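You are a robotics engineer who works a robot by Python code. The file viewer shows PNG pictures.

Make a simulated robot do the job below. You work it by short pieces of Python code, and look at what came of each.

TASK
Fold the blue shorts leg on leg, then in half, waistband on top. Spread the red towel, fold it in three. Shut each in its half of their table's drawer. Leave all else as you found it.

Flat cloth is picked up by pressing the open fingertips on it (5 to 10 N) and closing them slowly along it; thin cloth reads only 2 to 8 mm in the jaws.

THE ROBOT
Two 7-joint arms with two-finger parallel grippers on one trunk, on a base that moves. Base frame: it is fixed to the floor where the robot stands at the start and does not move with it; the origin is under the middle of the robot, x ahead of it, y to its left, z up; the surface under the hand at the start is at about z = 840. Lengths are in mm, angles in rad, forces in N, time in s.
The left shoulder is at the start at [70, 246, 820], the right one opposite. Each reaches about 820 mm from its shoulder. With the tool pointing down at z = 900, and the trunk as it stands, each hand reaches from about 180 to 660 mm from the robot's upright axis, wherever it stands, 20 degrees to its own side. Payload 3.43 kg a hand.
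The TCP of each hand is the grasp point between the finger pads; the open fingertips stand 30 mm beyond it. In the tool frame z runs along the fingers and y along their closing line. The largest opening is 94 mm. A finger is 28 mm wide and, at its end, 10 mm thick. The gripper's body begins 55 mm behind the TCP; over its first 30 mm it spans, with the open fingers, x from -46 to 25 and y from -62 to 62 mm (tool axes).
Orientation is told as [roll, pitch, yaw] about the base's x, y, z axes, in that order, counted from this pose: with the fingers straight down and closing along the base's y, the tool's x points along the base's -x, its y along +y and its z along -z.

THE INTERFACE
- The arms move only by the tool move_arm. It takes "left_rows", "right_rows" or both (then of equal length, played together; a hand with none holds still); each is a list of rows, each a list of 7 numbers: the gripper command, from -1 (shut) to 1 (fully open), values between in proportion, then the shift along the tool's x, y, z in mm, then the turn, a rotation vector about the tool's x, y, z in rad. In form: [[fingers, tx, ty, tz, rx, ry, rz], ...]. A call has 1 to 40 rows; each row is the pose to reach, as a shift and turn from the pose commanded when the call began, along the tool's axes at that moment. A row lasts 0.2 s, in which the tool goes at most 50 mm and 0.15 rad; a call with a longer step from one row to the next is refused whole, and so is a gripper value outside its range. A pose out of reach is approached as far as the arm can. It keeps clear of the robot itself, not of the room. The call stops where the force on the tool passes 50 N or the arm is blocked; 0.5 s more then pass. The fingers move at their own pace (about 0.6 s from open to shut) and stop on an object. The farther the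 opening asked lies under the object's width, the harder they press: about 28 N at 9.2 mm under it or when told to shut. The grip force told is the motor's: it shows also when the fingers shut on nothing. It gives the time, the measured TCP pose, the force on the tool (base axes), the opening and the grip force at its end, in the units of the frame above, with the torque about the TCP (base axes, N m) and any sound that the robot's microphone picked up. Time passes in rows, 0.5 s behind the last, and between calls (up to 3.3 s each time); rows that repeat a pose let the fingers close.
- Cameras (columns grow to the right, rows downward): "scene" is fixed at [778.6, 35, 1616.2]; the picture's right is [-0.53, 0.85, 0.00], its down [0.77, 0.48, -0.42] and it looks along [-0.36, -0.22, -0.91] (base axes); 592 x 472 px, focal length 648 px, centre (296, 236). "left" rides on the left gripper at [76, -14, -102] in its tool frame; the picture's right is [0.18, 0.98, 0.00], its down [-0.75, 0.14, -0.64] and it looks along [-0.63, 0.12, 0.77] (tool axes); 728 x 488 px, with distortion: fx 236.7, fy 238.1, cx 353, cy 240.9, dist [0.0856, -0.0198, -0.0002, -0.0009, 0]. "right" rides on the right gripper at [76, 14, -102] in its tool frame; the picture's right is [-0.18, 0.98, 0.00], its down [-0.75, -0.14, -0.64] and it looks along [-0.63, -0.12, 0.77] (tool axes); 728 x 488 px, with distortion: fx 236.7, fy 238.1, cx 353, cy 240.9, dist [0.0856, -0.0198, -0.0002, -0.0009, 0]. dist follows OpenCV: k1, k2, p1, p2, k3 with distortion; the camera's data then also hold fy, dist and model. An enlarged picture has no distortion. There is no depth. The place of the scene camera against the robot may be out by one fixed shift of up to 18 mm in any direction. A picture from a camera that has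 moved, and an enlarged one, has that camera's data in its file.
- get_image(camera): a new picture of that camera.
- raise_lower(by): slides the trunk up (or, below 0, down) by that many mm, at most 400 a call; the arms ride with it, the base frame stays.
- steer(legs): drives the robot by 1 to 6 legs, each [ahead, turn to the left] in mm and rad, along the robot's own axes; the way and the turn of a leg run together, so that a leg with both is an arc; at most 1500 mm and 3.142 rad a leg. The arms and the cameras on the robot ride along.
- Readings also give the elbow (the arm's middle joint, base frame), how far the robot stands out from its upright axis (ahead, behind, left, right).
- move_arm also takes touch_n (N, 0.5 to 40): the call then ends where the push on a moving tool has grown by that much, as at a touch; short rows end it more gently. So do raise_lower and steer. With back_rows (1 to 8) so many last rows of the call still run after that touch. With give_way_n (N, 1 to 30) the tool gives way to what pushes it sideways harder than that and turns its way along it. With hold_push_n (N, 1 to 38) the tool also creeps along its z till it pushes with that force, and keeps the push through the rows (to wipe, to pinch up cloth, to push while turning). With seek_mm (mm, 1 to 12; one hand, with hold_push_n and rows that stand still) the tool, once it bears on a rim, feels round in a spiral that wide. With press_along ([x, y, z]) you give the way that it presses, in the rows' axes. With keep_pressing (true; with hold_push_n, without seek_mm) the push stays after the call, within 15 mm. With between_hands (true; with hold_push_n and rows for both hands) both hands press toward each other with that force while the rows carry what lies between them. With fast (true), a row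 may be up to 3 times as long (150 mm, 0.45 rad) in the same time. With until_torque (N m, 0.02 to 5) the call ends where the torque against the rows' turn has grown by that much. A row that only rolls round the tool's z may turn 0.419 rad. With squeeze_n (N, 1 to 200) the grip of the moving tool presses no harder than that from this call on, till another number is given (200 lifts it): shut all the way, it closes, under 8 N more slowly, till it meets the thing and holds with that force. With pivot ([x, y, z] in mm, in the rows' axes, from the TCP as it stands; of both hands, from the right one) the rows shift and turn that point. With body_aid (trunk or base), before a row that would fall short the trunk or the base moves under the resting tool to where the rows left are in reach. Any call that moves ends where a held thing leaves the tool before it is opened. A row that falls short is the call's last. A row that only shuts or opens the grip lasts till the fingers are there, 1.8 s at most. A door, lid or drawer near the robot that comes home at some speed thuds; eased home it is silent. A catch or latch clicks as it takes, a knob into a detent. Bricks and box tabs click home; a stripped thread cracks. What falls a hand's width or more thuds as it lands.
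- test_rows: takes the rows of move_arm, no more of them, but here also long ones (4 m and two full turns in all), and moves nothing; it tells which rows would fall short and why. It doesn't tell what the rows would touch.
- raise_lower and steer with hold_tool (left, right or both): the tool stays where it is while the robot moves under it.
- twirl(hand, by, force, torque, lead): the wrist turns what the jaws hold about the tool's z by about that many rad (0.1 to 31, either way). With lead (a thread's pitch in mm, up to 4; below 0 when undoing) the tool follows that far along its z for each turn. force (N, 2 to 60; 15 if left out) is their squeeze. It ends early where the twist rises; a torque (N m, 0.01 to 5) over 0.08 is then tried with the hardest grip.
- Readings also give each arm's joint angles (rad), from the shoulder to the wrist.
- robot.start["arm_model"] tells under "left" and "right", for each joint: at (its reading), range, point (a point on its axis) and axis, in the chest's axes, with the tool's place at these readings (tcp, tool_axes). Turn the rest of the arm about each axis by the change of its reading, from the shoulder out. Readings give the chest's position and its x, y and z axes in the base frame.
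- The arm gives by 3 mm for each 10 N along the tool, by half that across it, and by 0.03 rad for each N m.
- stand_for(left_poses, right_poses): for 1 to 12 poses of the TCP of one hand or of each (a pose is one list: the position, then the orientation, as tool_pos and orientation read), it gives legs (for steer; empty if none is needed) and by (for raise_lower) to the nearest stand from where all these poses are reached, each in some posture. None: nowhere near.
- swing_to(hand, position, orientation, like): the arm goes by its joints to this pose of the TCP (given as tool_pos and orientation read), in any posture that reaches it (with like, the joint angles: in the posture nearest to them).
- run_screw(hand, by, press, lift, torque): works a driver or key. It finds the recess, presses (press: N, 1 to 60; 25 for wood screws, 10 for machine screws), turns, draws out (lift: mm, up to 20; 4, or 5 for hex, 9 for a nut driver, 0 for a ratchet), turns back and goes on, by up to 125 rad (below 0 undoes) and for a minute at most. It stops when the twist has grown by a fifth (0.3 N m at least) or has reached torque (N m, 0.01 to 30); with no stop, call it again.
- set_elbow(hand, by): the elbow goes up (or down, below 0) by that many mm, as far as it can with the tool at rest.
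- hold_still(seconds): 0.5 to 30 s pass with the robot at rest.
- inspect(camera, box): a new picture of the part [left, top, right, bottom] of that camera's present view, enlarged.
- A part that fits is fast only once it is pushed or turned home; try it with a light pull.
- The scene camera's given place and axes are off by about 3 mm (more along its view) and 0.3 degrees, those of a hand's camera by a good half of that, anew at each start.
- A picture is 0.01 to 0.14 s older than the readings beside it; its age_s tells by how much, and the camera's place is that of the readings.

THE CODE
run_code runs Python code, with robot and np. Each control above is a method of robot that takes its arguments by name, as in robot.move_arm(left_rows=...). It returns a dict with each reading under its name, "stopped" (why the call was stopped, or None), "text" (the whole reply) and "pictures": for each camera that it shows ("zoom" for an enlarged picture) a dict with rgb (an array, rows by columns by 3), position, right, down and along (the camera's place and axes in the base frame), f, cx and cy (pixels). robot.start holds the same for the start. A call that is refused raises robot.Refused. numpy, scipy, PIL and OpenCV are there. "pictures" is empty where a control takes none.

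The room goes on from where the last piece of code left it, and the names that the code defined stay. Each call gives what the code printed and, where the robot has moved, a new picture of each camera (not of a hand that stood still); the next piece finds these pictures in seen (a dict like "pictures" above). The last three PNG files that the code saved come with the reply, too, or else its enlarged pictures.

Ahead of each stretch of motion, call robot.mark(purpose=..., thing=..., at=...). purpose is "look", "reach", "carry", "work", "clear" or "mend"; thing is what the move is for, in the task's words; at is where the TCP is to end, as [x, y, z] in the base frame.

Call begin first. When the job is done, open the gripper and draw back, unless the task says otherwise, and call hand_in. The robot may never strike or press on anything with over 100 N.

Request:
begin()

```text
The code runs in /workdir/runs/start0.
time_s: 0.0
left_tool_pos: [456.7, 107.0, 985.9]
left_orientation: [0.0, 0.0, 0.0]
left_contact_force: [0.0, 0.0, 0.0]
left_wrist_torque: [0.0, 0.0, 0.0]
left_finger_gap: 94.0
left_gripper_force: 0.0
left_joint angles: [2.941, -0.012, 0.41, 1.236, 0.663, -2.126, 1.127]
left_elbow: [154.0, 231.0, 1098.0]
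right_tool_pos: [452.9, -306.0, 1080.1]
right_orientation: [0.002, -0.003, 0.0]
right_contact_force: [0.0, 0.0, 0.0]
right_wrist_torque: [0.0, 0.0, 0.0]
right_finger_gap: 94.0
right_gripper_force: 0.0
right_joint angles: [2.885, 0.014, -0.202, 0.848, 1.257, -2.772, 1.033]
right_elbow: [171.0, -256.0, 1093.0]
trunk travel left (down, up): [-400.0, 440.0]
robot x, y, heading: [-0.5, -1.3, -0.004]
stands out: [520.0, 270.0, 310.0, 370.0]
chest position: [0.1, -0.1, 819.9]
chest axes: [[1.0, 0.0, -0.0001], [0.0, 1.0, 0.0001], [0.0001, -0.0001, 1.0]]
at 0 s; pictures: scene, right, left
```

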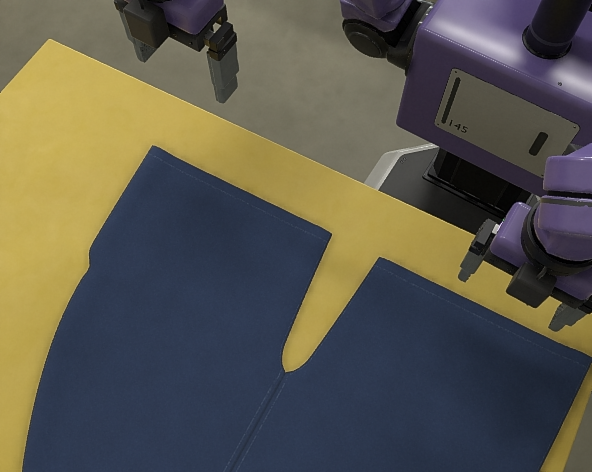

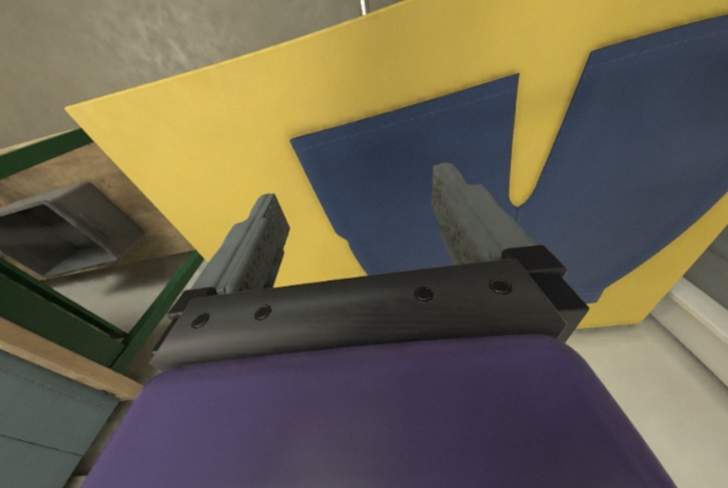

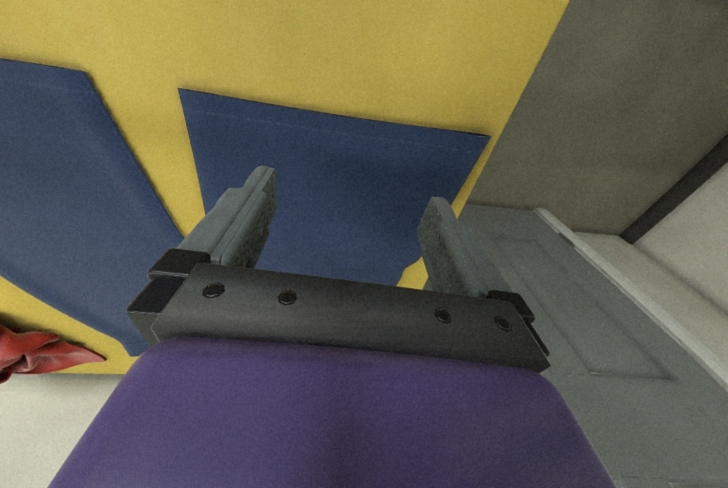

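```python
import numpy as np, cv2
from PIL import Image
print(robot.start.keys())
for k,v in robot.start['pictures'].items():
    print(k,{a:(b if a!='rgb' else b.shape) for a,b in v.items()})
print(robot.start['arm_model'])
print(robot.start['text'])
print([m for m in dir(robot) if not m.startswith('_')])
for k,v in robot.start['pictures'].items():
    Image.fromarray(v['rgb']).resize((v['rgb'].shape[1]*2,v['rgb'].shape[0]*2),Image.LANCZOS).save(f's_{k}.png')
```

```text
dict_keys(['stopped', 'text', 'time_s', 'left_tool_pos', 'left_orientation', 'left_contact_force', 'left_wrist_torque', 'left_finger_gap', 'left_gripper_force', 'left_joint angles', 'left_elbow', 'right_tool_pos', 'right_orientation', 'right_contact_force', 'right_wrist_torque', 'right_finger_gap', 'right_gripper_force', 'right_joint angles', 'right_elbow', 'trunk travel left (down, up)', 'robot x, y, heading', 'stands out', 'chest position', 'chest axes', 'pictures', 'arm_model'])
scene {'position': array([ 778.6,   35. , 1616.2]), 'right': array([-0.528 ,  0.8493,  0.    ]), 'down': array([ 0.7691,  0.4781, -0.4242]), 'along': array([-0.3602, -0.2239, -0.9056]), 'f': 648.4, 'cx': 296.0, 'cy': 236.0, 'age_s': 0.088, 'rgb': (472, 592, 3)}
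right {'position': array([ 377.5, -290.6, 1182.6]), 'right': array([0.1838, 0.983 , 0.0016]), 'down': array([ 0.7515, -0.1415,  0.6444]), 'along': array([ 0.6336, -0.1173, -0.7647]), 'f': 236.7, 'cx': 353.0, 'cy': 240.9, 'fy': 238.1, 'dist': array([ 0.0856, -0.0198, -0.0002, -0.0009,  0.    ]), 'model': 'radial', 'age_s': 0.119, 'rgb': (488, 728, 3)}
left {'position': array([ 380.1,   92.8, 1088.3]), 'right': array([-0.1838,  0.983 , -0.001 ]), 'down': array([0.7537, 0.1416, 0.6417]), 'along': array([ 0.631 ,  0.1173, -0.7669]), 'f': 236.7, 'cx': 353.0, 'cy': 240.9, 'fy': 238.1, 'dist': array([ 0.0856, -0.0198, -0.0002, -0.0009,  0.    ]), 'model': 'radial', 'age_s': 0.108, 'rgb': (488, 728, 3)}
{'left': {'at': [2.9414, -0.01257, 0.4098, 1.23587, 0.66357, -2.12581, 1.12696], 'range': [[-1.15192, 2.96706], [-0.40143, 2.56563], [-2.56563, 2.56563], [0.03491, 2.51327], [-2.86234, 2.86234], [-2.86234, 2.86234], [-3.00197, 3.00197]], 'point': [[69.9, 177.1, 0.1], [69.9, 246.3, 0.1], [87.2, 245.2, 85.2], [154.1, 230.9, 278.2], [248.7, 193.7, 323.1], [456.4, 107.2, 356.1], [456.4, 107.2, 301.1]], 'axis': [[0.0, -1.0, 0.0001], [-0.98, 0.0, 0.1988], [-0.1988, 0.0126, -0.98], [0.3928, 0.9171, -0.0679], [-0.9133, 0.3804, -0.1453], [-0.7821, -0.3719, 0.5], [-0.0003, 0.0003, 1.0]], 'slides': [False, False, False, False, False, False, False], 'tcp': [456.4, 107.1, 166.1], 'tool_axes': [[-1.0, -0.0003, -0.0003], [-0.0003, 1.0, -0.0003], [0.0003, -0.0003, -1.0]]}, 'right': {'at': [2.8852, 0.01431, -0.20193, 0.84736, 1.25716, -2.77158, 1.03306], 'range': [[-1.15192, 2.96706], [-0.40143, 2.56563], [-2.56563, 2.56563], [0.03491, 2.51327], [-2.86234, 2.86234], [-2.86234, 2.86234], [-3.00197, 3.00197]], 'point': [[69.9, -177.0, 0.1], [69.9, -246.2, 0.1], [91.9, -247.5, 84.1], [171.4, -256.3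, 272.7], [252.3, -269.8, 347.5], [451.9, -306.2, 450.3], [452.1, -306.1, 395.3]], 'axis': [[0.0, -1.0, 0.0001], [0.9673, 0.0, -0.2535], [0.2534, -0.0143, 0.9672], [0.1976, 0.9796, -0.0373], [0.8775, -0.1598, 0.4521], [0.746, -0.4421, -0.498], [0.0039, 0.0017, -1.0]], 'slides': [False, False, False, False, False, False, False], 'tcp': [452.7, -305.8, 260.3], 'tool_axes': [[-1.0, -0.0008, -0.0039], [-0.0008, 1.0, 0.0017], [0.0039, 0.0017, -1.0]]}}
time_s: 0.0
left_tool_pos: [456.7, 107.0, 985.9]
left_orientation: [0.0, 0.0, 0.0]
left_contact_force: [0.0, 0.0, 0.0]
left_wrist_torque: [0.0, 0.0, 0.0]
left_finger_gap: 94.0
left_gripper_force: 0.0
left_joint angles: [2.941, -0.012, 0.41, 1.236, 0.663, -2.126, 1.127]
left_elbow: [154.0, 231.0, 1098.0]
right_tool_pos: [452.9, -306.0, 1080.1]
right_orientation: [0.002, -0.003, 0.0]
right_contact_force: [0.0, 0.0, 0.0]
right_wrist_torque: [0.0, 0.0, 0.0]
right_finger_gap: 94.0
right_gripper_force: 0.0
right_joint angles: [2.885, 0.014, -0.202, 0.848, 1.257, -2.772, 1.033]
right_elbow: [171.0, -256.0, 1093.0]
trunk travel left (down, up): [-400.0, 440.0]
robot x, y, heading: [-0.5, -1.3, -0.004]
stands out: [520.0, 270.0, 310.0, 370.0]
chest position: [0.1, -0.1, 819.9]
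chest axes: [[1.0, 0.0, -0.0001], [0.0, 1.0, 0.0001], [0.0001, -0.0001, 1.0]]
['Refused', 'start']
at 0 s; pictures: s_scene.png, s_right.png, s_left.png
```

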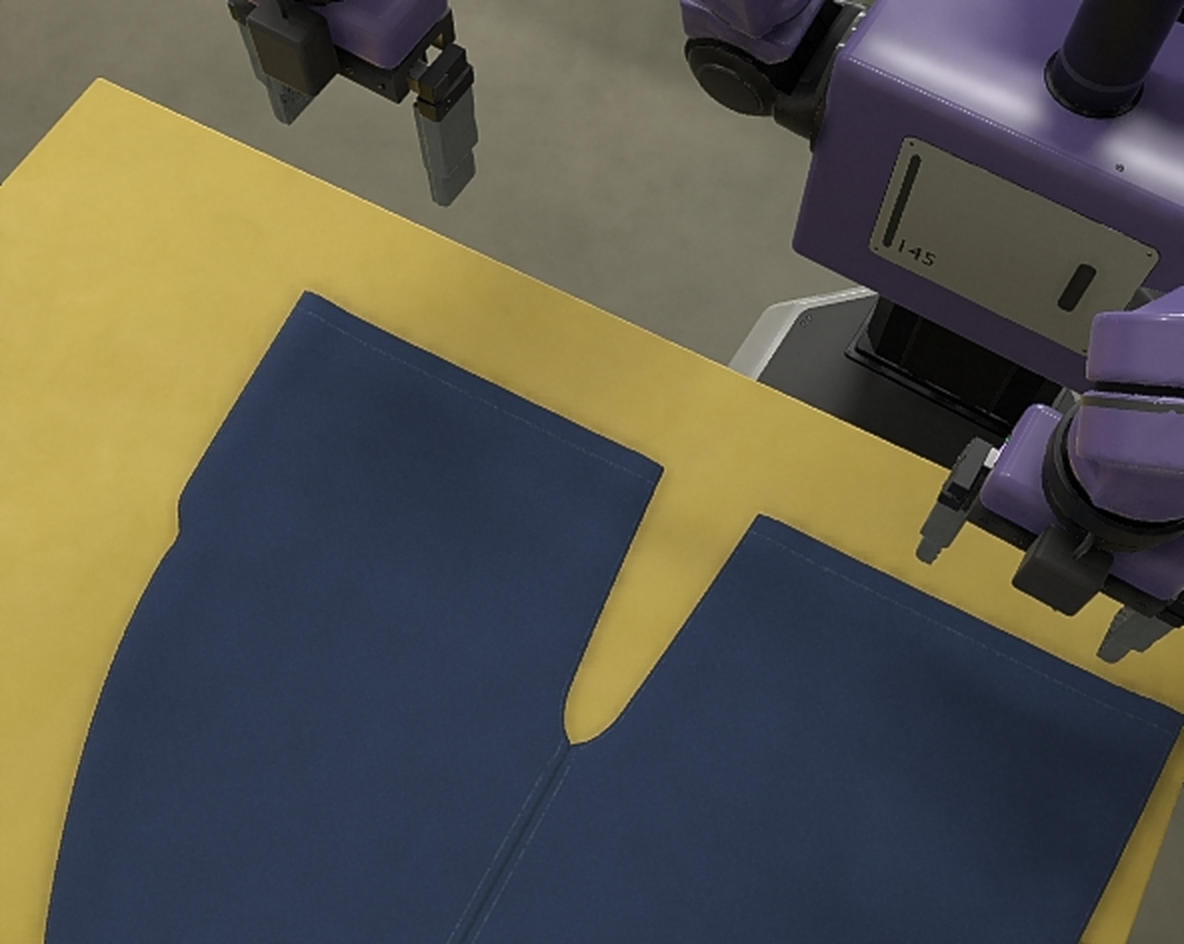

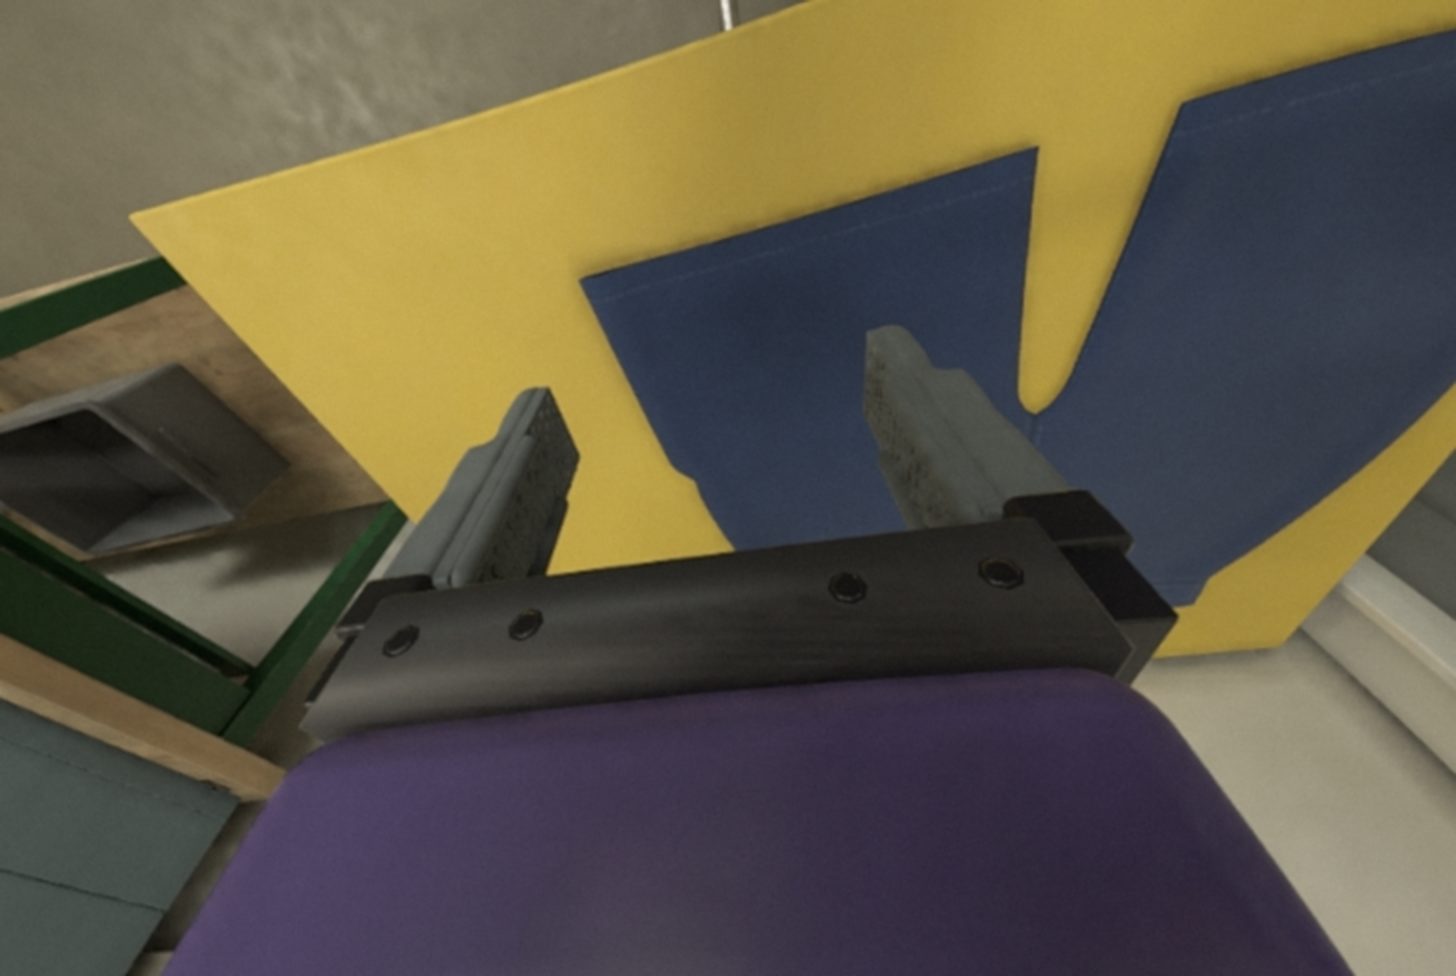

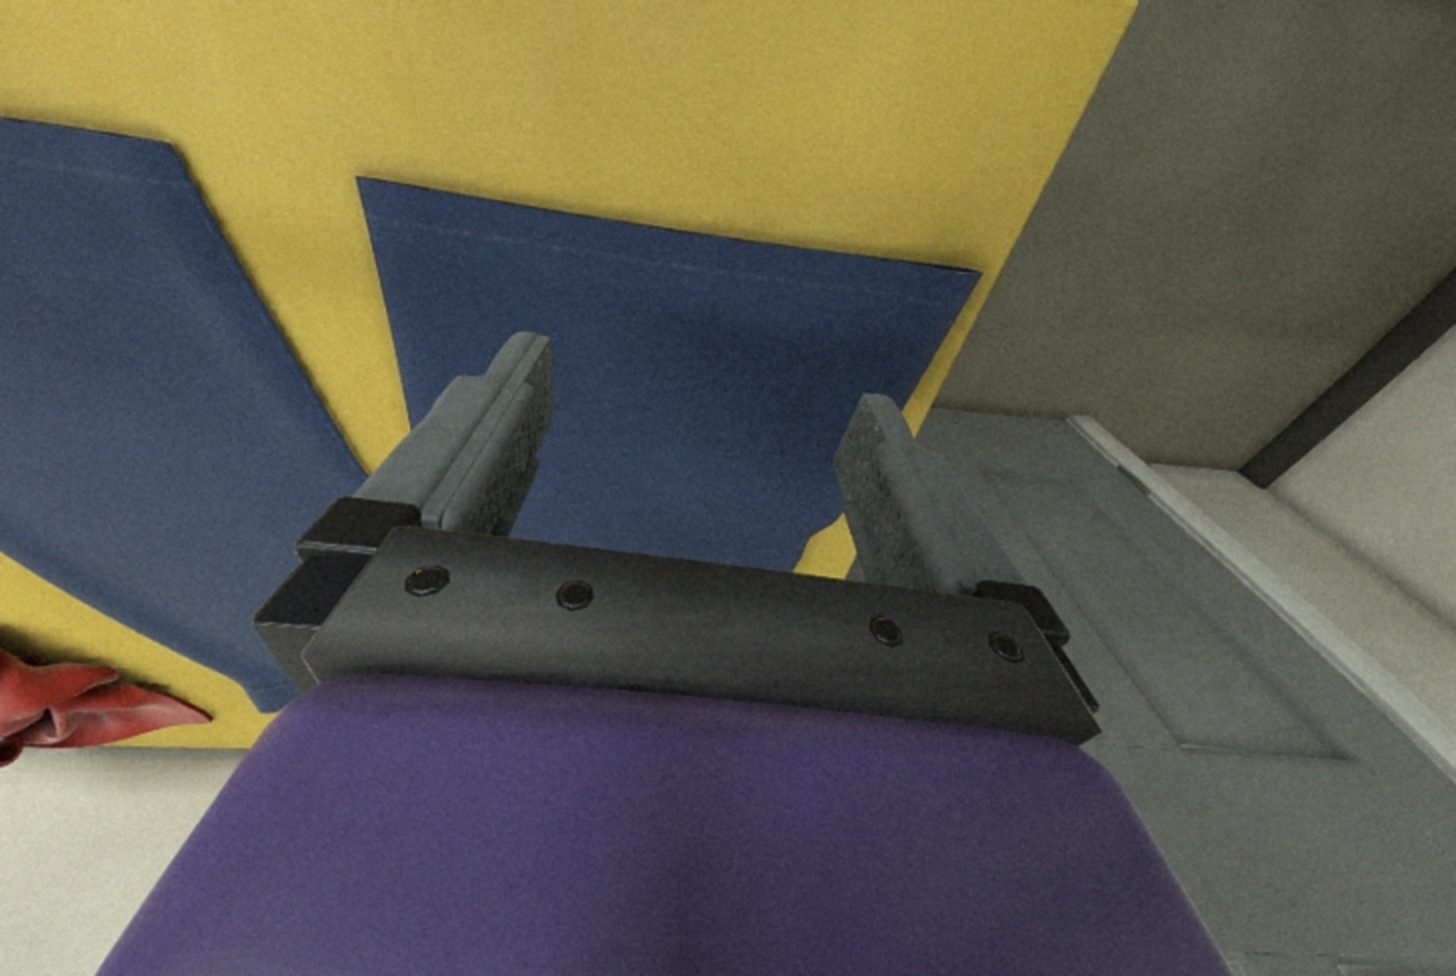

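```python
from scipy.spatial.transform import Rotation as Rot
def proj(c,P):
    P=np.asarray(P,float); d=P-c['position']
    x=d@c['right']; y=d@c['down']; z=d@c['along']
    z=np.where(z<1e-3,np.nan,z)
    x=x/z;y=y/z
    if 'dist' in c and c['dist'] is not None:
        k1,k2,p1,p2,k3=c['dist']; r2=x*x+y*y
        s=1+k1*r2+k2*r2**2+k3*r2**3
        xd=x*s+2*p1*x*y+p2*(r2+2*x*x); yd=y*s+p1*(r2+2*y*y)+2*p2*x*y
        bad=r2>4.2
        x=np.where(bad,np.nan,xd);y=np.where(bad,np.nan,yd)
    return np.stack([c['cx']+c['f']*x,c['cy']+c.get('fy',c['f'])*y],-1)
def ray(c,u,v):
    x=(u-c['cx'])/c['f']; y=(v-c['cy'])/c.get('fy',c['f'])
    if 'dist' in c and c['dist'] is not None:
        k1,k2,p1,p2,k3=c['dist']; xd,yd=x,y
        for i in range(60):
            r2=x*x+y*y; s=1+k1*r2+k2*r2**2+k3*r2**3
            x=(xd-(2*p1*x*y+p2*(r2+2*x*x)))/s; y=(yd-(p1*(r2+2*y*y)+2*p2*x*y))/s
    d=c['along']+x*c['right']+y*c['down']
    return d/np.linalg.norm(d)
def onz(c,u,v,z=840):
    d=ray(c,u,v); t=(z-c['position'][2])/d[2]; return c['position']+t*d
def onplane(c,u,v,ax,val):
    d=ray(c,u,v); t=(val-c['position'][ax])/d[ax]; return c['position']+t*d
def tri(*obs):
    A=np.zeros((3,3));b=np.zeros(3)
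    for c,u,v in obs:
        d=ray(c,u,v);M=np.eye(3)-np.outer(d,d);A+=M;b+=M@c['position']
    p=np.linalg.solve(A,b)
    return p.round(1),[round(float(np.linalg.norm(np.cross(p-c['position'],ray(c,u,v)))),1) for c,u,v in obs]
def ortho(c,z=840,xr=(150,1150),yr=(-800,400),s=1.0,grid=100,name=None,pts=None):
    # picture: up = +x, left = +y
    xs=np.arange(xr[1],xr[0],-1/s); ys=np.arange(yr[1],yr[0],-1/s)
    Y,X=np.meshgrid(ys,xs); P=np.stack([X,Y,np.full_like(X,z)],-1)
    uv=proj(c,P); uv=np.nan_to_num(uv,nan=-10).astype(np.float32)
    im=cv2.remap(c['rgb'],uv[...,0],uv[...,1],cv2.INTER_CUBIC)
    if grid:
        ov=im.copy()
        for x in range(int(np.ceil(xr[0]/grid))*grid,int(xr[1])+1,grid):
            r=int((xr[1]-x)*s); cv2.line(ov,(0,r),(im.shape[1],r),(255,255,255),1)
        for y in range(int(np.ceil(yr[0]/grid))*grid,int(yr[1])+1,grid):
            q=int((yr[1]-y)*s); cv2.line(ov,(q,0),(q,im.shape[0]),(255,255,255),1)
        im=cv2.addWeighted(im,0.75,ov,0.25,0)
        for x in range(int(np.ceil(xr[0]/grid))*grid,int(xr[1])+1,grid):
            r=int((xr[1]-x)*s); cv2.putText(im,str(x),(2,r-2),0,0.45,(0,255,255),1)
        for y in range(int(np.ceil(yr[0]/grid))*grid,int(yr[1])+1,grid):
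            q=int((yr[1]-y)*s); cv2.putText(im,str(y),(q+2,12),0,0.45,(0,255,255),1)
    if pts is not None:
        for p in pts: cv2.circle(im,(int((yr[1]-p[1])*s),int((xr[1]-p[0])*s)),4,(0,255,0),1)
    if name: Image.fromarray(im).save(name)
    return im
P0=robot.start['pictures']
for k in P0: ortho(P0[k],name=f'o_{k}.png')
S,L,R=P0['scene'],P0['left'],P0['right']
print('R-leg outer hem',tri((S,152.5,145.5),(R,290,140)))
print('R-leg inner hem',tri((S,332,234),(R,519.5,73),(L,86,71)))
print('L-leg inner hem',tri((S,380,257),(R,591,51),(L,178,88)))
print('crotch',tri((S,286,372),(R,518,207)))
print('table corner',tri((S,50,39),(R,65,108)))
print('L outer',tri((S,592,357),(L,490,135.5)))
```

```text
R-leg outer hem (array([ 464.2, -391.4,  858.4]), [2.0, 2.0])
R-leg inner hem (array([ 447.4, -113.7,  846.6]), [3.5, 2.2, 3.0])
L-leg inner hem (array([443.4, -45.8, 847.5]), [2.5, 1.9, 2.1])
crotch (array([632. , -70.5, 850.8]), [0.3, 0.3])
table corner (array([ 389.9, -646.7,  845.5]), [3.3, 3.3])
L outer (array([425.8, 229.3, 855.8]), [1.1, 1.1])
at 0 s; pictures: o_scene.png, o_right.png, o_left.png
```

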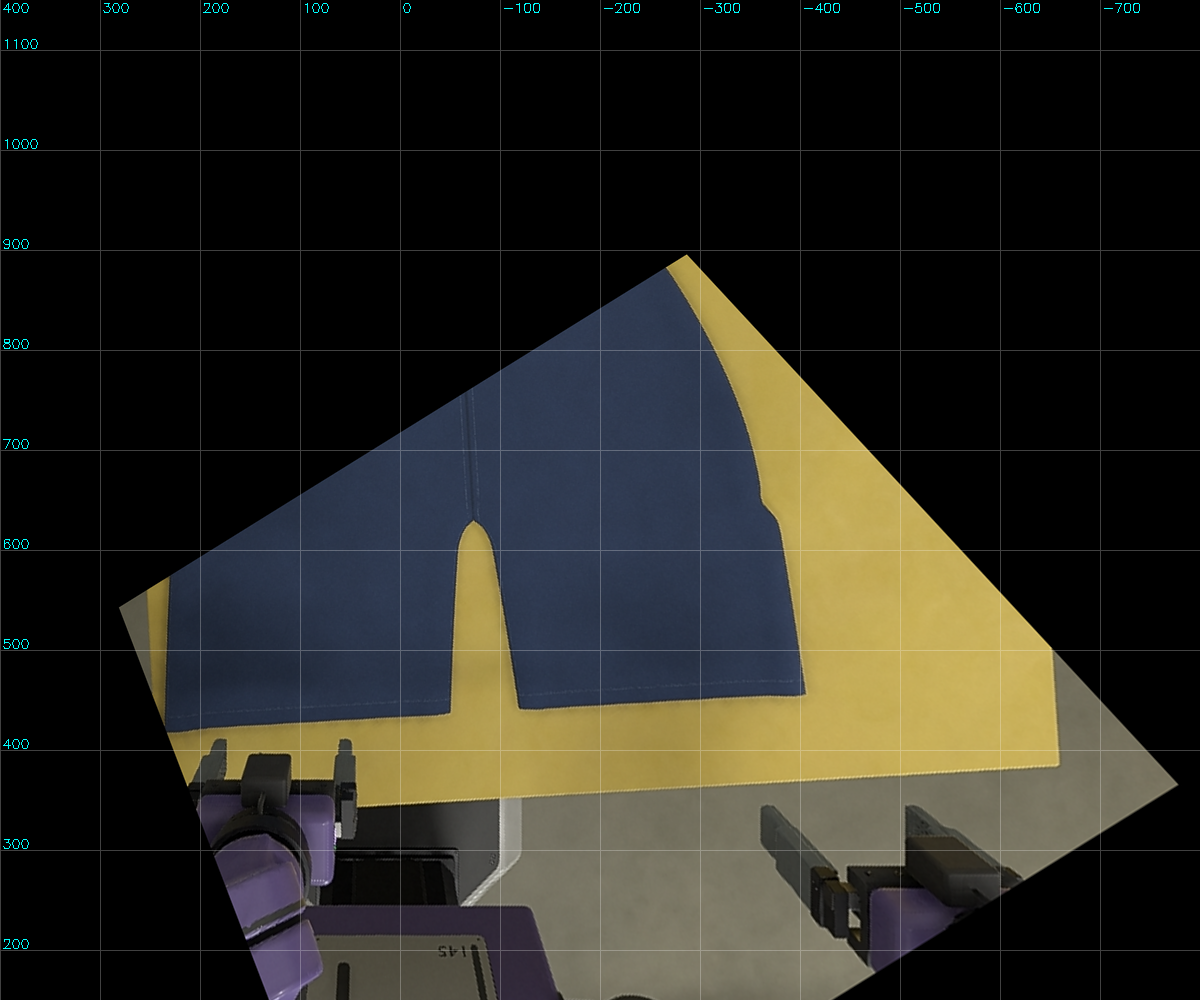

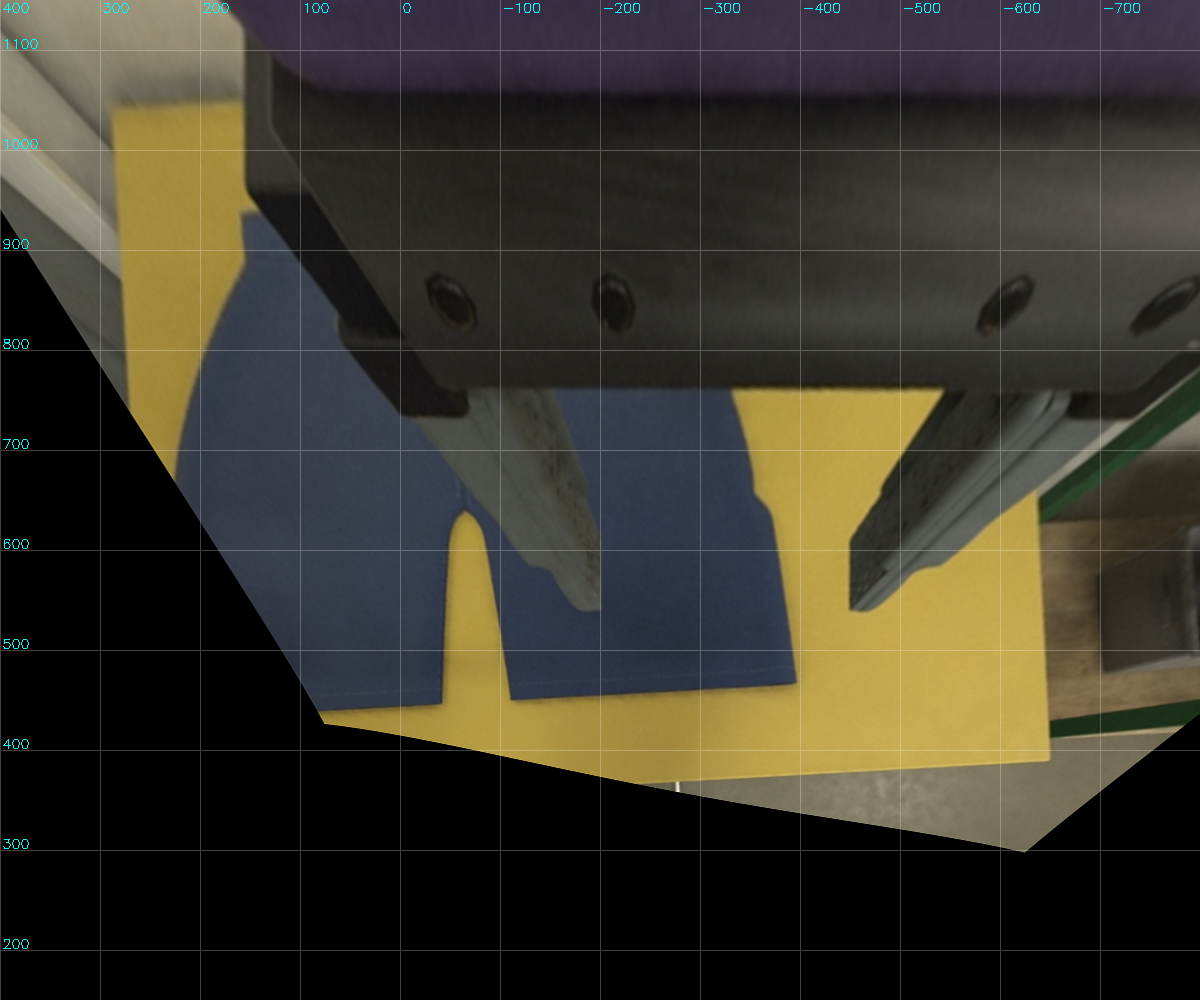

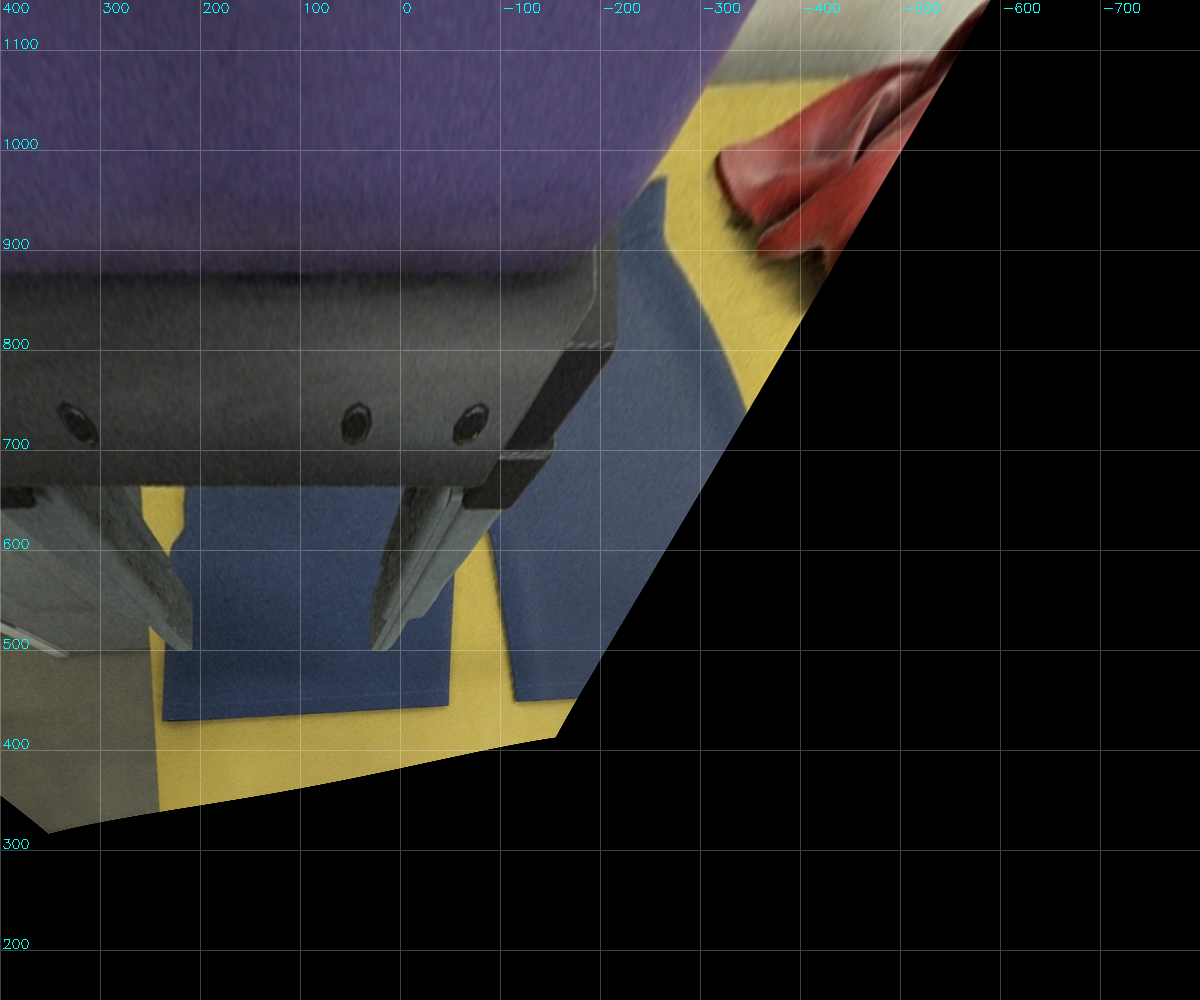

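```python
z=robot.inspect(camera='scene',box=[350,100,570,275])
Z=z['pictures']['zoom']; print({a:(b if a!='rgb' else b.shape) for a,b in Z.items()})
im=Z['rgb'].astype(float)/255
Image.fromarray((255*im**0.55).astype(np.uint8)).save('z1.png')
z=robot.inspect(camera='right',box=[300,0,440,90])
Z2=z['pictures']['zoom']; Image.fromarray(Z2['rgb']).save('z2.png')
for zz in (200,250,300,350,400):
    print(zz,onz(S,370,186,zz).round(),onz(S,386,153,zz).round(),onz(S,424,178,zz).round(),onz(R,364,10,zz).round())
print(robot.stand_for(right_poses=[[940,158,870,0,0,0]]))
print(robot.stand_for(left_poses=[[940,158,870,0,0,0]]))
print(robot.stand_for(left_poses=[[940,158,870,0,0,0],[960,-250,880,0,0,0]],right_poses=[[450,220,870,0,0,0],[480,-380,880,0,0,0]]))
```

```text
{'position': array([ 778.6,   35. , 1616.2]), 'right': array([-0.528 ,  0.8493,  0.    ]), 'down': array([ 0.7691,  0.4781, -0.4242]), 'along': array([-0.3602, -0.2239, -0.9056]), 'f': 1744.8, 'cx': -145.3, 'cy': 366.5, 'age_s': 0.088, 'rgb': (472, 592, 3)}
200 [   0. -231.  200.] [-106. -243.  200.] [ -92. -127.  200.] [ 344. -250.  200.]
250 [  28. -221.  250.] [ -75. -233.  250.] [ -61. -121.  250.] [ 345. -252.  250.]
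300 [  55. -212.  300.] [ -44. -224.  300.] [ -30. -115.  300.] [ 347. -254.  300.]
350 [  83. -203.  350.] [ -13. -214.  350.] [   0. -109.  350.] [ 349. -256.  350.]
400 [ 110. -193.  400.] [  19. -204.  400.] [  31. -104.  400.] [ 351. -258.  400.]
{'stopped': None, 'text': 'legs: [[0.0, 0.862], [691.5, 0.0], [0.0, -0.862]]\nby: 0.0', 'legs': [[0.0, 0.862], [691.5, 0.0], [0.0, -0.862]], 'by': 0.0, 'pictures': {}}
{'stopped': None, 'text': 'legs: [[0.0, -0.464], [335.4, 0.0], [0.0, -0.059]]\nby: 300.0', 'legs': [[0.0, -0.464], [335.4, 0.0], [0.0, -0.059]], 'by': 300.0, 'pictures': {}}
{'stopped': None, 'text': 'legs: None\nby: None', 'legs': None, 'by': None, 'pictures': {}}
at 0 s; pictures: scene, z1.png, z2.png
```

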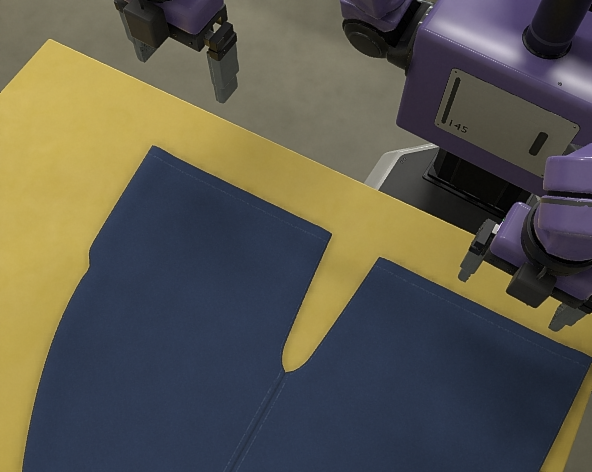

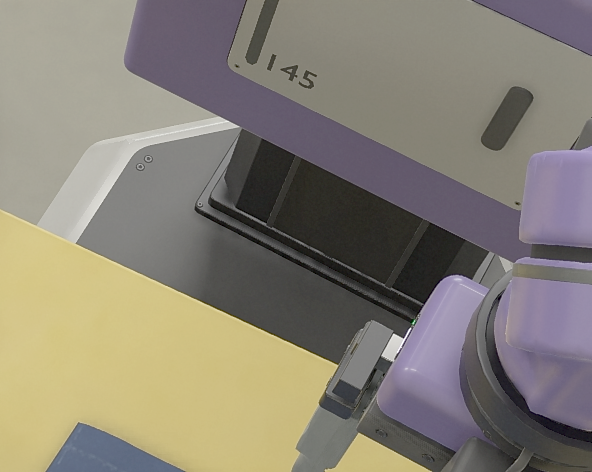

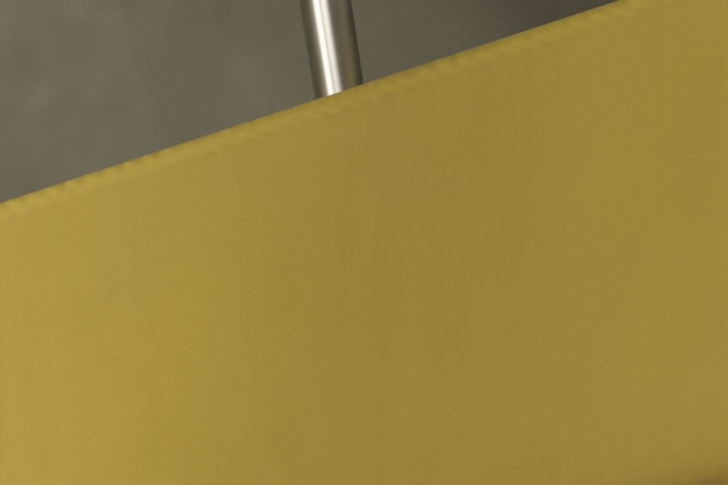

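```python
from scipy.spatial.transform import Slerp
from scipy.interpolate import PchipInterpolator
R0=np.diag([-1.,1,-1])
def Rm(o): return Rot.from_euler('xyz',o).as_matrix()@R0
def Eu(R): return Rot.from_matrix(R@R0).as_euler('xyz')
def ori(yaw=0,tilt=0,tdir=None):
    # yaw about vertical (deg); then the fingers lean by tilt (deg) toward compass direction tdir (deg, default = yaw)
    if tdir is None: tdir=yaw
    a=np.radians(tdir); ax=np.array([np.sin(a),-np.cos(a),0.])
    return Rot.from_rotvec(ax*np.radians(tilt)).as_matrix()@Rot.from_euler('z',yaw,degrees=True).as_matrix()@R0
ST={k:v for k,v in robot.start.items()}
GR={'left':1.0,'right':1.0}
def upd(r,show=True):
    for k,v in r.items():
        if k not in('pictures',): ST[k]=v
    if show:
        s=f"t={r.get('time_s')} stopped={r.get('stopped')}"
        for h in('left','right'):
            if h+'_tool_pos' in r:
                s+=f"\n {h}: p={r[h+'_tool_pos']} o={r[h+'_orientation']} F={r[h+'_contact_force']} gap={r[h+'_finger_gap']} gf={r[h+'_gripper_force']} elb={r.get(h+'_elbow')}"
        s+=f"\n base={r.get('robot x, y, heading')} chest={r.get('chest position')}"
        known=('time_s','left_','right_','trunk travel','robot x','stands out','chest')
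        ex=[l for l in r['text'].split('\n') if not l.startswith(known)]
        if ex: s+='\n '+' | '.join(ex)
        print(s)
    return r
def cur(h): return np.array(ST[h+'_tool_pos'],float),Rm(ST[h+'_orientation'])
def gap2g(w): return float(np.clip(w/47.-1,-1,1))
def torows(h,poses,start=None):
    p0,Ra=start or cur(h)
    return [[float(g)]+[float(x) for x in Ra.T@(np.array(p)-p0)]+[float(x) for x in Rot.from_matrix(Ra.T@R).as_rotvec()] for p,R,g in poses]
def curve(h,wps,start=None,g0=None):
    # wps: (pos,R or None,g or None); returns f(t), t in 0..len(wps)
    p0,Ra=start or cur(h); P=[p0];Rs=[Ra];G=[GR[h] if g0 is None else g0]
    for p,R,g in wps:
        P.append(np.array(p,float) if p is not None else P[-1]);Rs.append(Rs[-1] if R is None else R);G.append(G[-1] if g is None else g)
    t=np.arange(len(P)); fp=PchipInterpolator(t,np.array(P)); fr=Slerp(t,Rot.from_matrix(np.array(Rs)))
    return lambda s:(fp(s),fr(s).as_matrix(),np.interp(s,t,G))
def plan(left=None,right=None,step=40,astep=0.12,ease=True,starts={}):
    fs={h:curve(h,w,starts.get(h)) for h,w in(('left',left),('right',right)) if w}
    n=len(left or right); tt=np.linspace(0,n,200*n+1); d=np.zeros(len(tt)-1)
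    for f in fs.values():
        p,R,g=f(tt); d=np.maximum(d,np.linalg.norm(np.diff(p,axis=0),axis=1)/step)
        d=np.maximum(d,(Rot.from_matrix(R[:-1]).inv()*Rot.from_matrix(R[1:])).magnitude()/astep)
    c=np.r_[0,np.cumsum(d+1e-7)]; T=c[-1]
    N=max(1,int(np.ceil(T)))
    if ease and N>=3:
        N=int(np.ceil(T+1)); w=np.ones(N); w[0]=w[-1]=0.5
    else: w=np.ones(N)
    s=np.interp(np.cumsum(w)/w.sum()*T,c,tt)
    return {h:list(zip(*f(s))) for h,f in fs.items()}
def run(pl,show=True,**kw):
    n=len(next(iter(pl.values()))); r=None
    for i in range(0,n,40):
        a={h+'_rows':torows(h,p[i:i+40]) for h,p in pl.items()}
        r=upd(robot.move_arm(**a,**kw),show)
        for h,p in pl.items(): GR[h]=float(p[min(i+39,n-1)][2])
        if r['stopped']: break
    return r
def go(left=None,right=None,step=40,astep=0.12,show=True,**kw):
    return run(plan(left,right,step,astep),show,**kw)
def test(left=None,right=None,step=45,astep=0.14):
    pl=plan(left,right,step,astep); n=len(next(iter(pl.values())))
    idx=np.unique(np.linspace(0,n-1,min(n,40)).round().astype(int))
    r=robot.test_rows(**{h+'_rows':torows(h,[p[i] for i in idx]) for h,p in pl.items()})
    print(len(idx),'rows:',r['text']); return r
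def up(c,name,k=2,gam=1.0):
    im=c['rgb']
    if gam!=1: im=(255*(im/255.)**gam).astype(np.uint8)
    Image.fromarray(im).resize((int(im.shape[1]*k),int(im.shape[0]*k)),Image.LANCZOS).save(name)
test(right=[([290,-440,960],ori(30,25),None)])
test(right=[([280,-420,940],ori(25,25),None)])
test(right=[([300,-400,960],ori(20,30),None)])
```

```text
7 rows: right hand would fall short: row 4, 5, 6, 7 (row 4: joint 1, 6 at its end (1 is at the shoulder); short by 21.0 mm and 0.052 rad; the last pose is in reach with the trunk moved by 50.0 mm; with body_aid the robot looks for a place from which the rows are in reach)
7 rows: right hand would fall short: row 4, 5, 6, 7 (row 4: joint 1, 6 at its end (1 is at the shoulder); short by 10.0 mm and 0.017 rad; another posture of the arm reaches the last pose; with body_aid the robot looks for a place from which the rows are in reach)
6 rows: every row is in reach
at 0 s; pictures: scene
```

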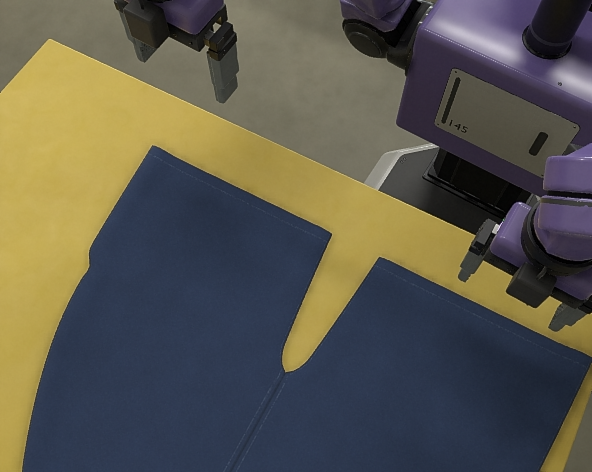

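```python
for p,o in [([290,-380,900],ori(20,15)),([280,-370,880],ori(20,15)),([270,-380,900],ori(15,12)),([270,-350,900],ori(20,15)),([270,-350,860],ori(20,20)),([250,-380,860],ori(15,15))]:
    print(p);test(right=[(p,o,None)])
```

```text
[290, -380, 900]
7 rows: right hand would fall short: row 5, 6, 7 (row 5: joint 1, 6 at its end (1 is at the shoulder); short by 18.0 mm and 0.035 rad; another posture of the arm reaches the last pose; with body_aid the robot looks for a place from which the rows are in reach)
[280, -370, 880]
8 rows: right hand would fall short: row 6, 7, 8 (row 6: joint 1, 6 at its end (1 is at the shoulder); short by 18.0 mm and 0.017 rad; another posture of the arm reaches the last pose; with body_aid the robot looks for a place from which the rows are in reach)
[270, -380, 900]
7 rows: right hand would fall short: row 4, 5, 6, 7 (row 4: joint 1, 6 at its end (1 is at the shoulder); short by 23.0 mm and 0.017 rad; the last pose is in reach with the trunk moved by 50.0 mm; with body_aid the robot looks for a place from which the rows are in reach)
[270, -350, 900]
7 rows: right hand would fall short: row 5, 6, 7 (row 5: joint 1, 6 at its end (1 is at the shoulder); short by 9.0 mm and 0.017 rad; another posture of the arm reaches the last pose; with body_aid the robot looks for a place from which the rows are in reach)
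[270, -350, 860]
8 rows: every row is in reach
[250, -380, 860]
8 rows: right hand would fall short: row 5, 6, 7, 8 (row 5: joint 1, 6 at its end (1 is at the shoulder); short by 32.0 mm and 0.035 rad; another posture of the arm reaches the last pose; with body_aid the robot looks for a place from which the rows are in reach)
at 0 s; pictures: scene
```

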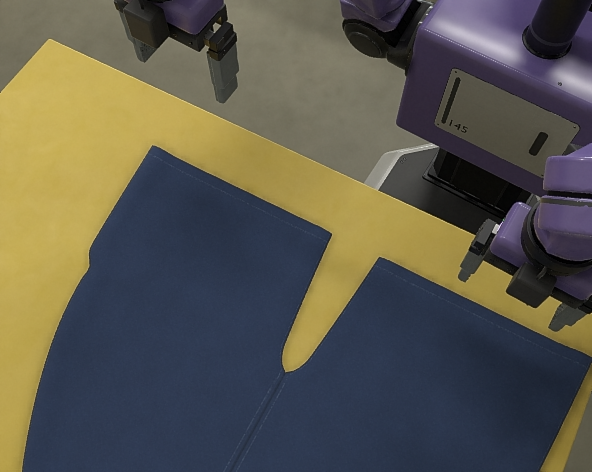

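```python
robot.mark(purpose='look',thing="drawer and the room under the table",at=[270,-350,860])
r=go(right=[([270,-350,860],ori(20,20),None)])
U=r['pictures']['right']; up(U,'u.png',2,0.7)
```

```text
t=3.0 stopped=None
 left: p=[456.8, 106.9, 985.7] o=[0.0, 0.0, 0.0] F=[-0.5, -0.5, 0.4] gap=94.0 gf=0.1 elb=[154.0, 231.0, 1098.0]
 right: p=[269.9, -349.9, 860.2] o=[-0.003, -0.356, 0.349] F=[0.3, -1.0, 0.1] gap=94.0 gf=0.1 elb=[56.0, -535.0, 787.0]
 base=[-0.5, -1.3, -0.004] chest=[0.1, -0.1, 820.1]
 right joints allow a turn about the tool's z of: [1.92, -4.712]
Traceback (most recent call last):
  File "code6", line 4, in <module>
    U=r['pictures']['right']; up(U,'u.png',2,0.7)
      ~~~~~~~~~~~~~^^^^^^^^^
KeyError: 'right'
at 3 s; pictures: scene, right
```

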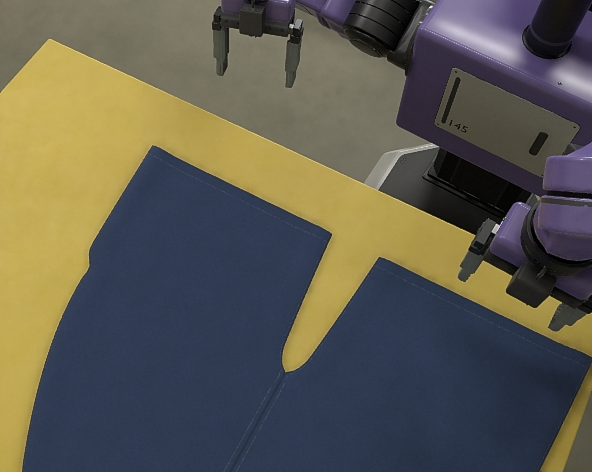

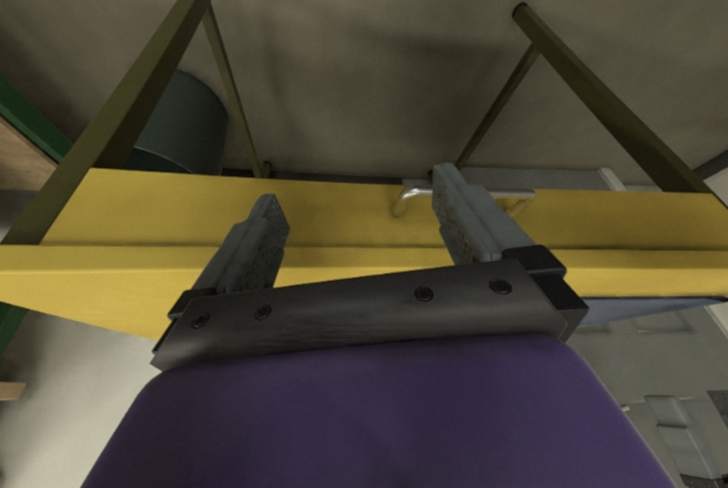

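```python
U=seen['right']; up(U,'u.png',2,0.7)
z=robot.inspect(camera='right',box=[360,130,580,277]); Z3=z['pictures']['zoom']; up(Z3,'z3.png',1.5,0.8)
print(U['position'])
print('left leg foot',onz(U,518,12,0).round(), 'far right foot',onz(U,266,172,0).round())
print('table edge',onz(U,5,270,840).round(),onz(U,300,267,840).round(),onz(U,600,277,840).round())
print('handle post R', tri((U,398,205),(R,364,12)), tri((U,407,191),(R,363,0)))
# vertical map on the table's front plane
TH=np.radians(3.3); eu=np.array([np.cos(TH),np.sin(TH),0]); ev=np.array([-np.sin(TH),np.cos(TH),0])
print(onz(R,65,108),onz(R,400,2),onz(L,568,2),onz(L,470,195),onz(R,641,323))
```

```text
[ 165.4 -371.5  930. ]
left leg foot [382. 222.   0.] far right foot [1096. -597.   -0.]
table edge [ 377. -583.  840.] [ 368. -379.  840.] [379. -45. 840.]
handle post R (array([ 364.9, -273.9,  763.3]), [0.5, 0.5]) (array([ 352.8, -270. ,  754. ]), [3.1, 3.1])
[ 390.64926527 -647.84391779  840.        ] [ 367.13686434 -240.48716407  840.        ] [339.88381566 240.73372156 840.        ] [491.79219539 251.18031573 840.        ] [1043.28201309  292.75969962  840.        ]
at 3 s; pictures: u.png, z3.png
```

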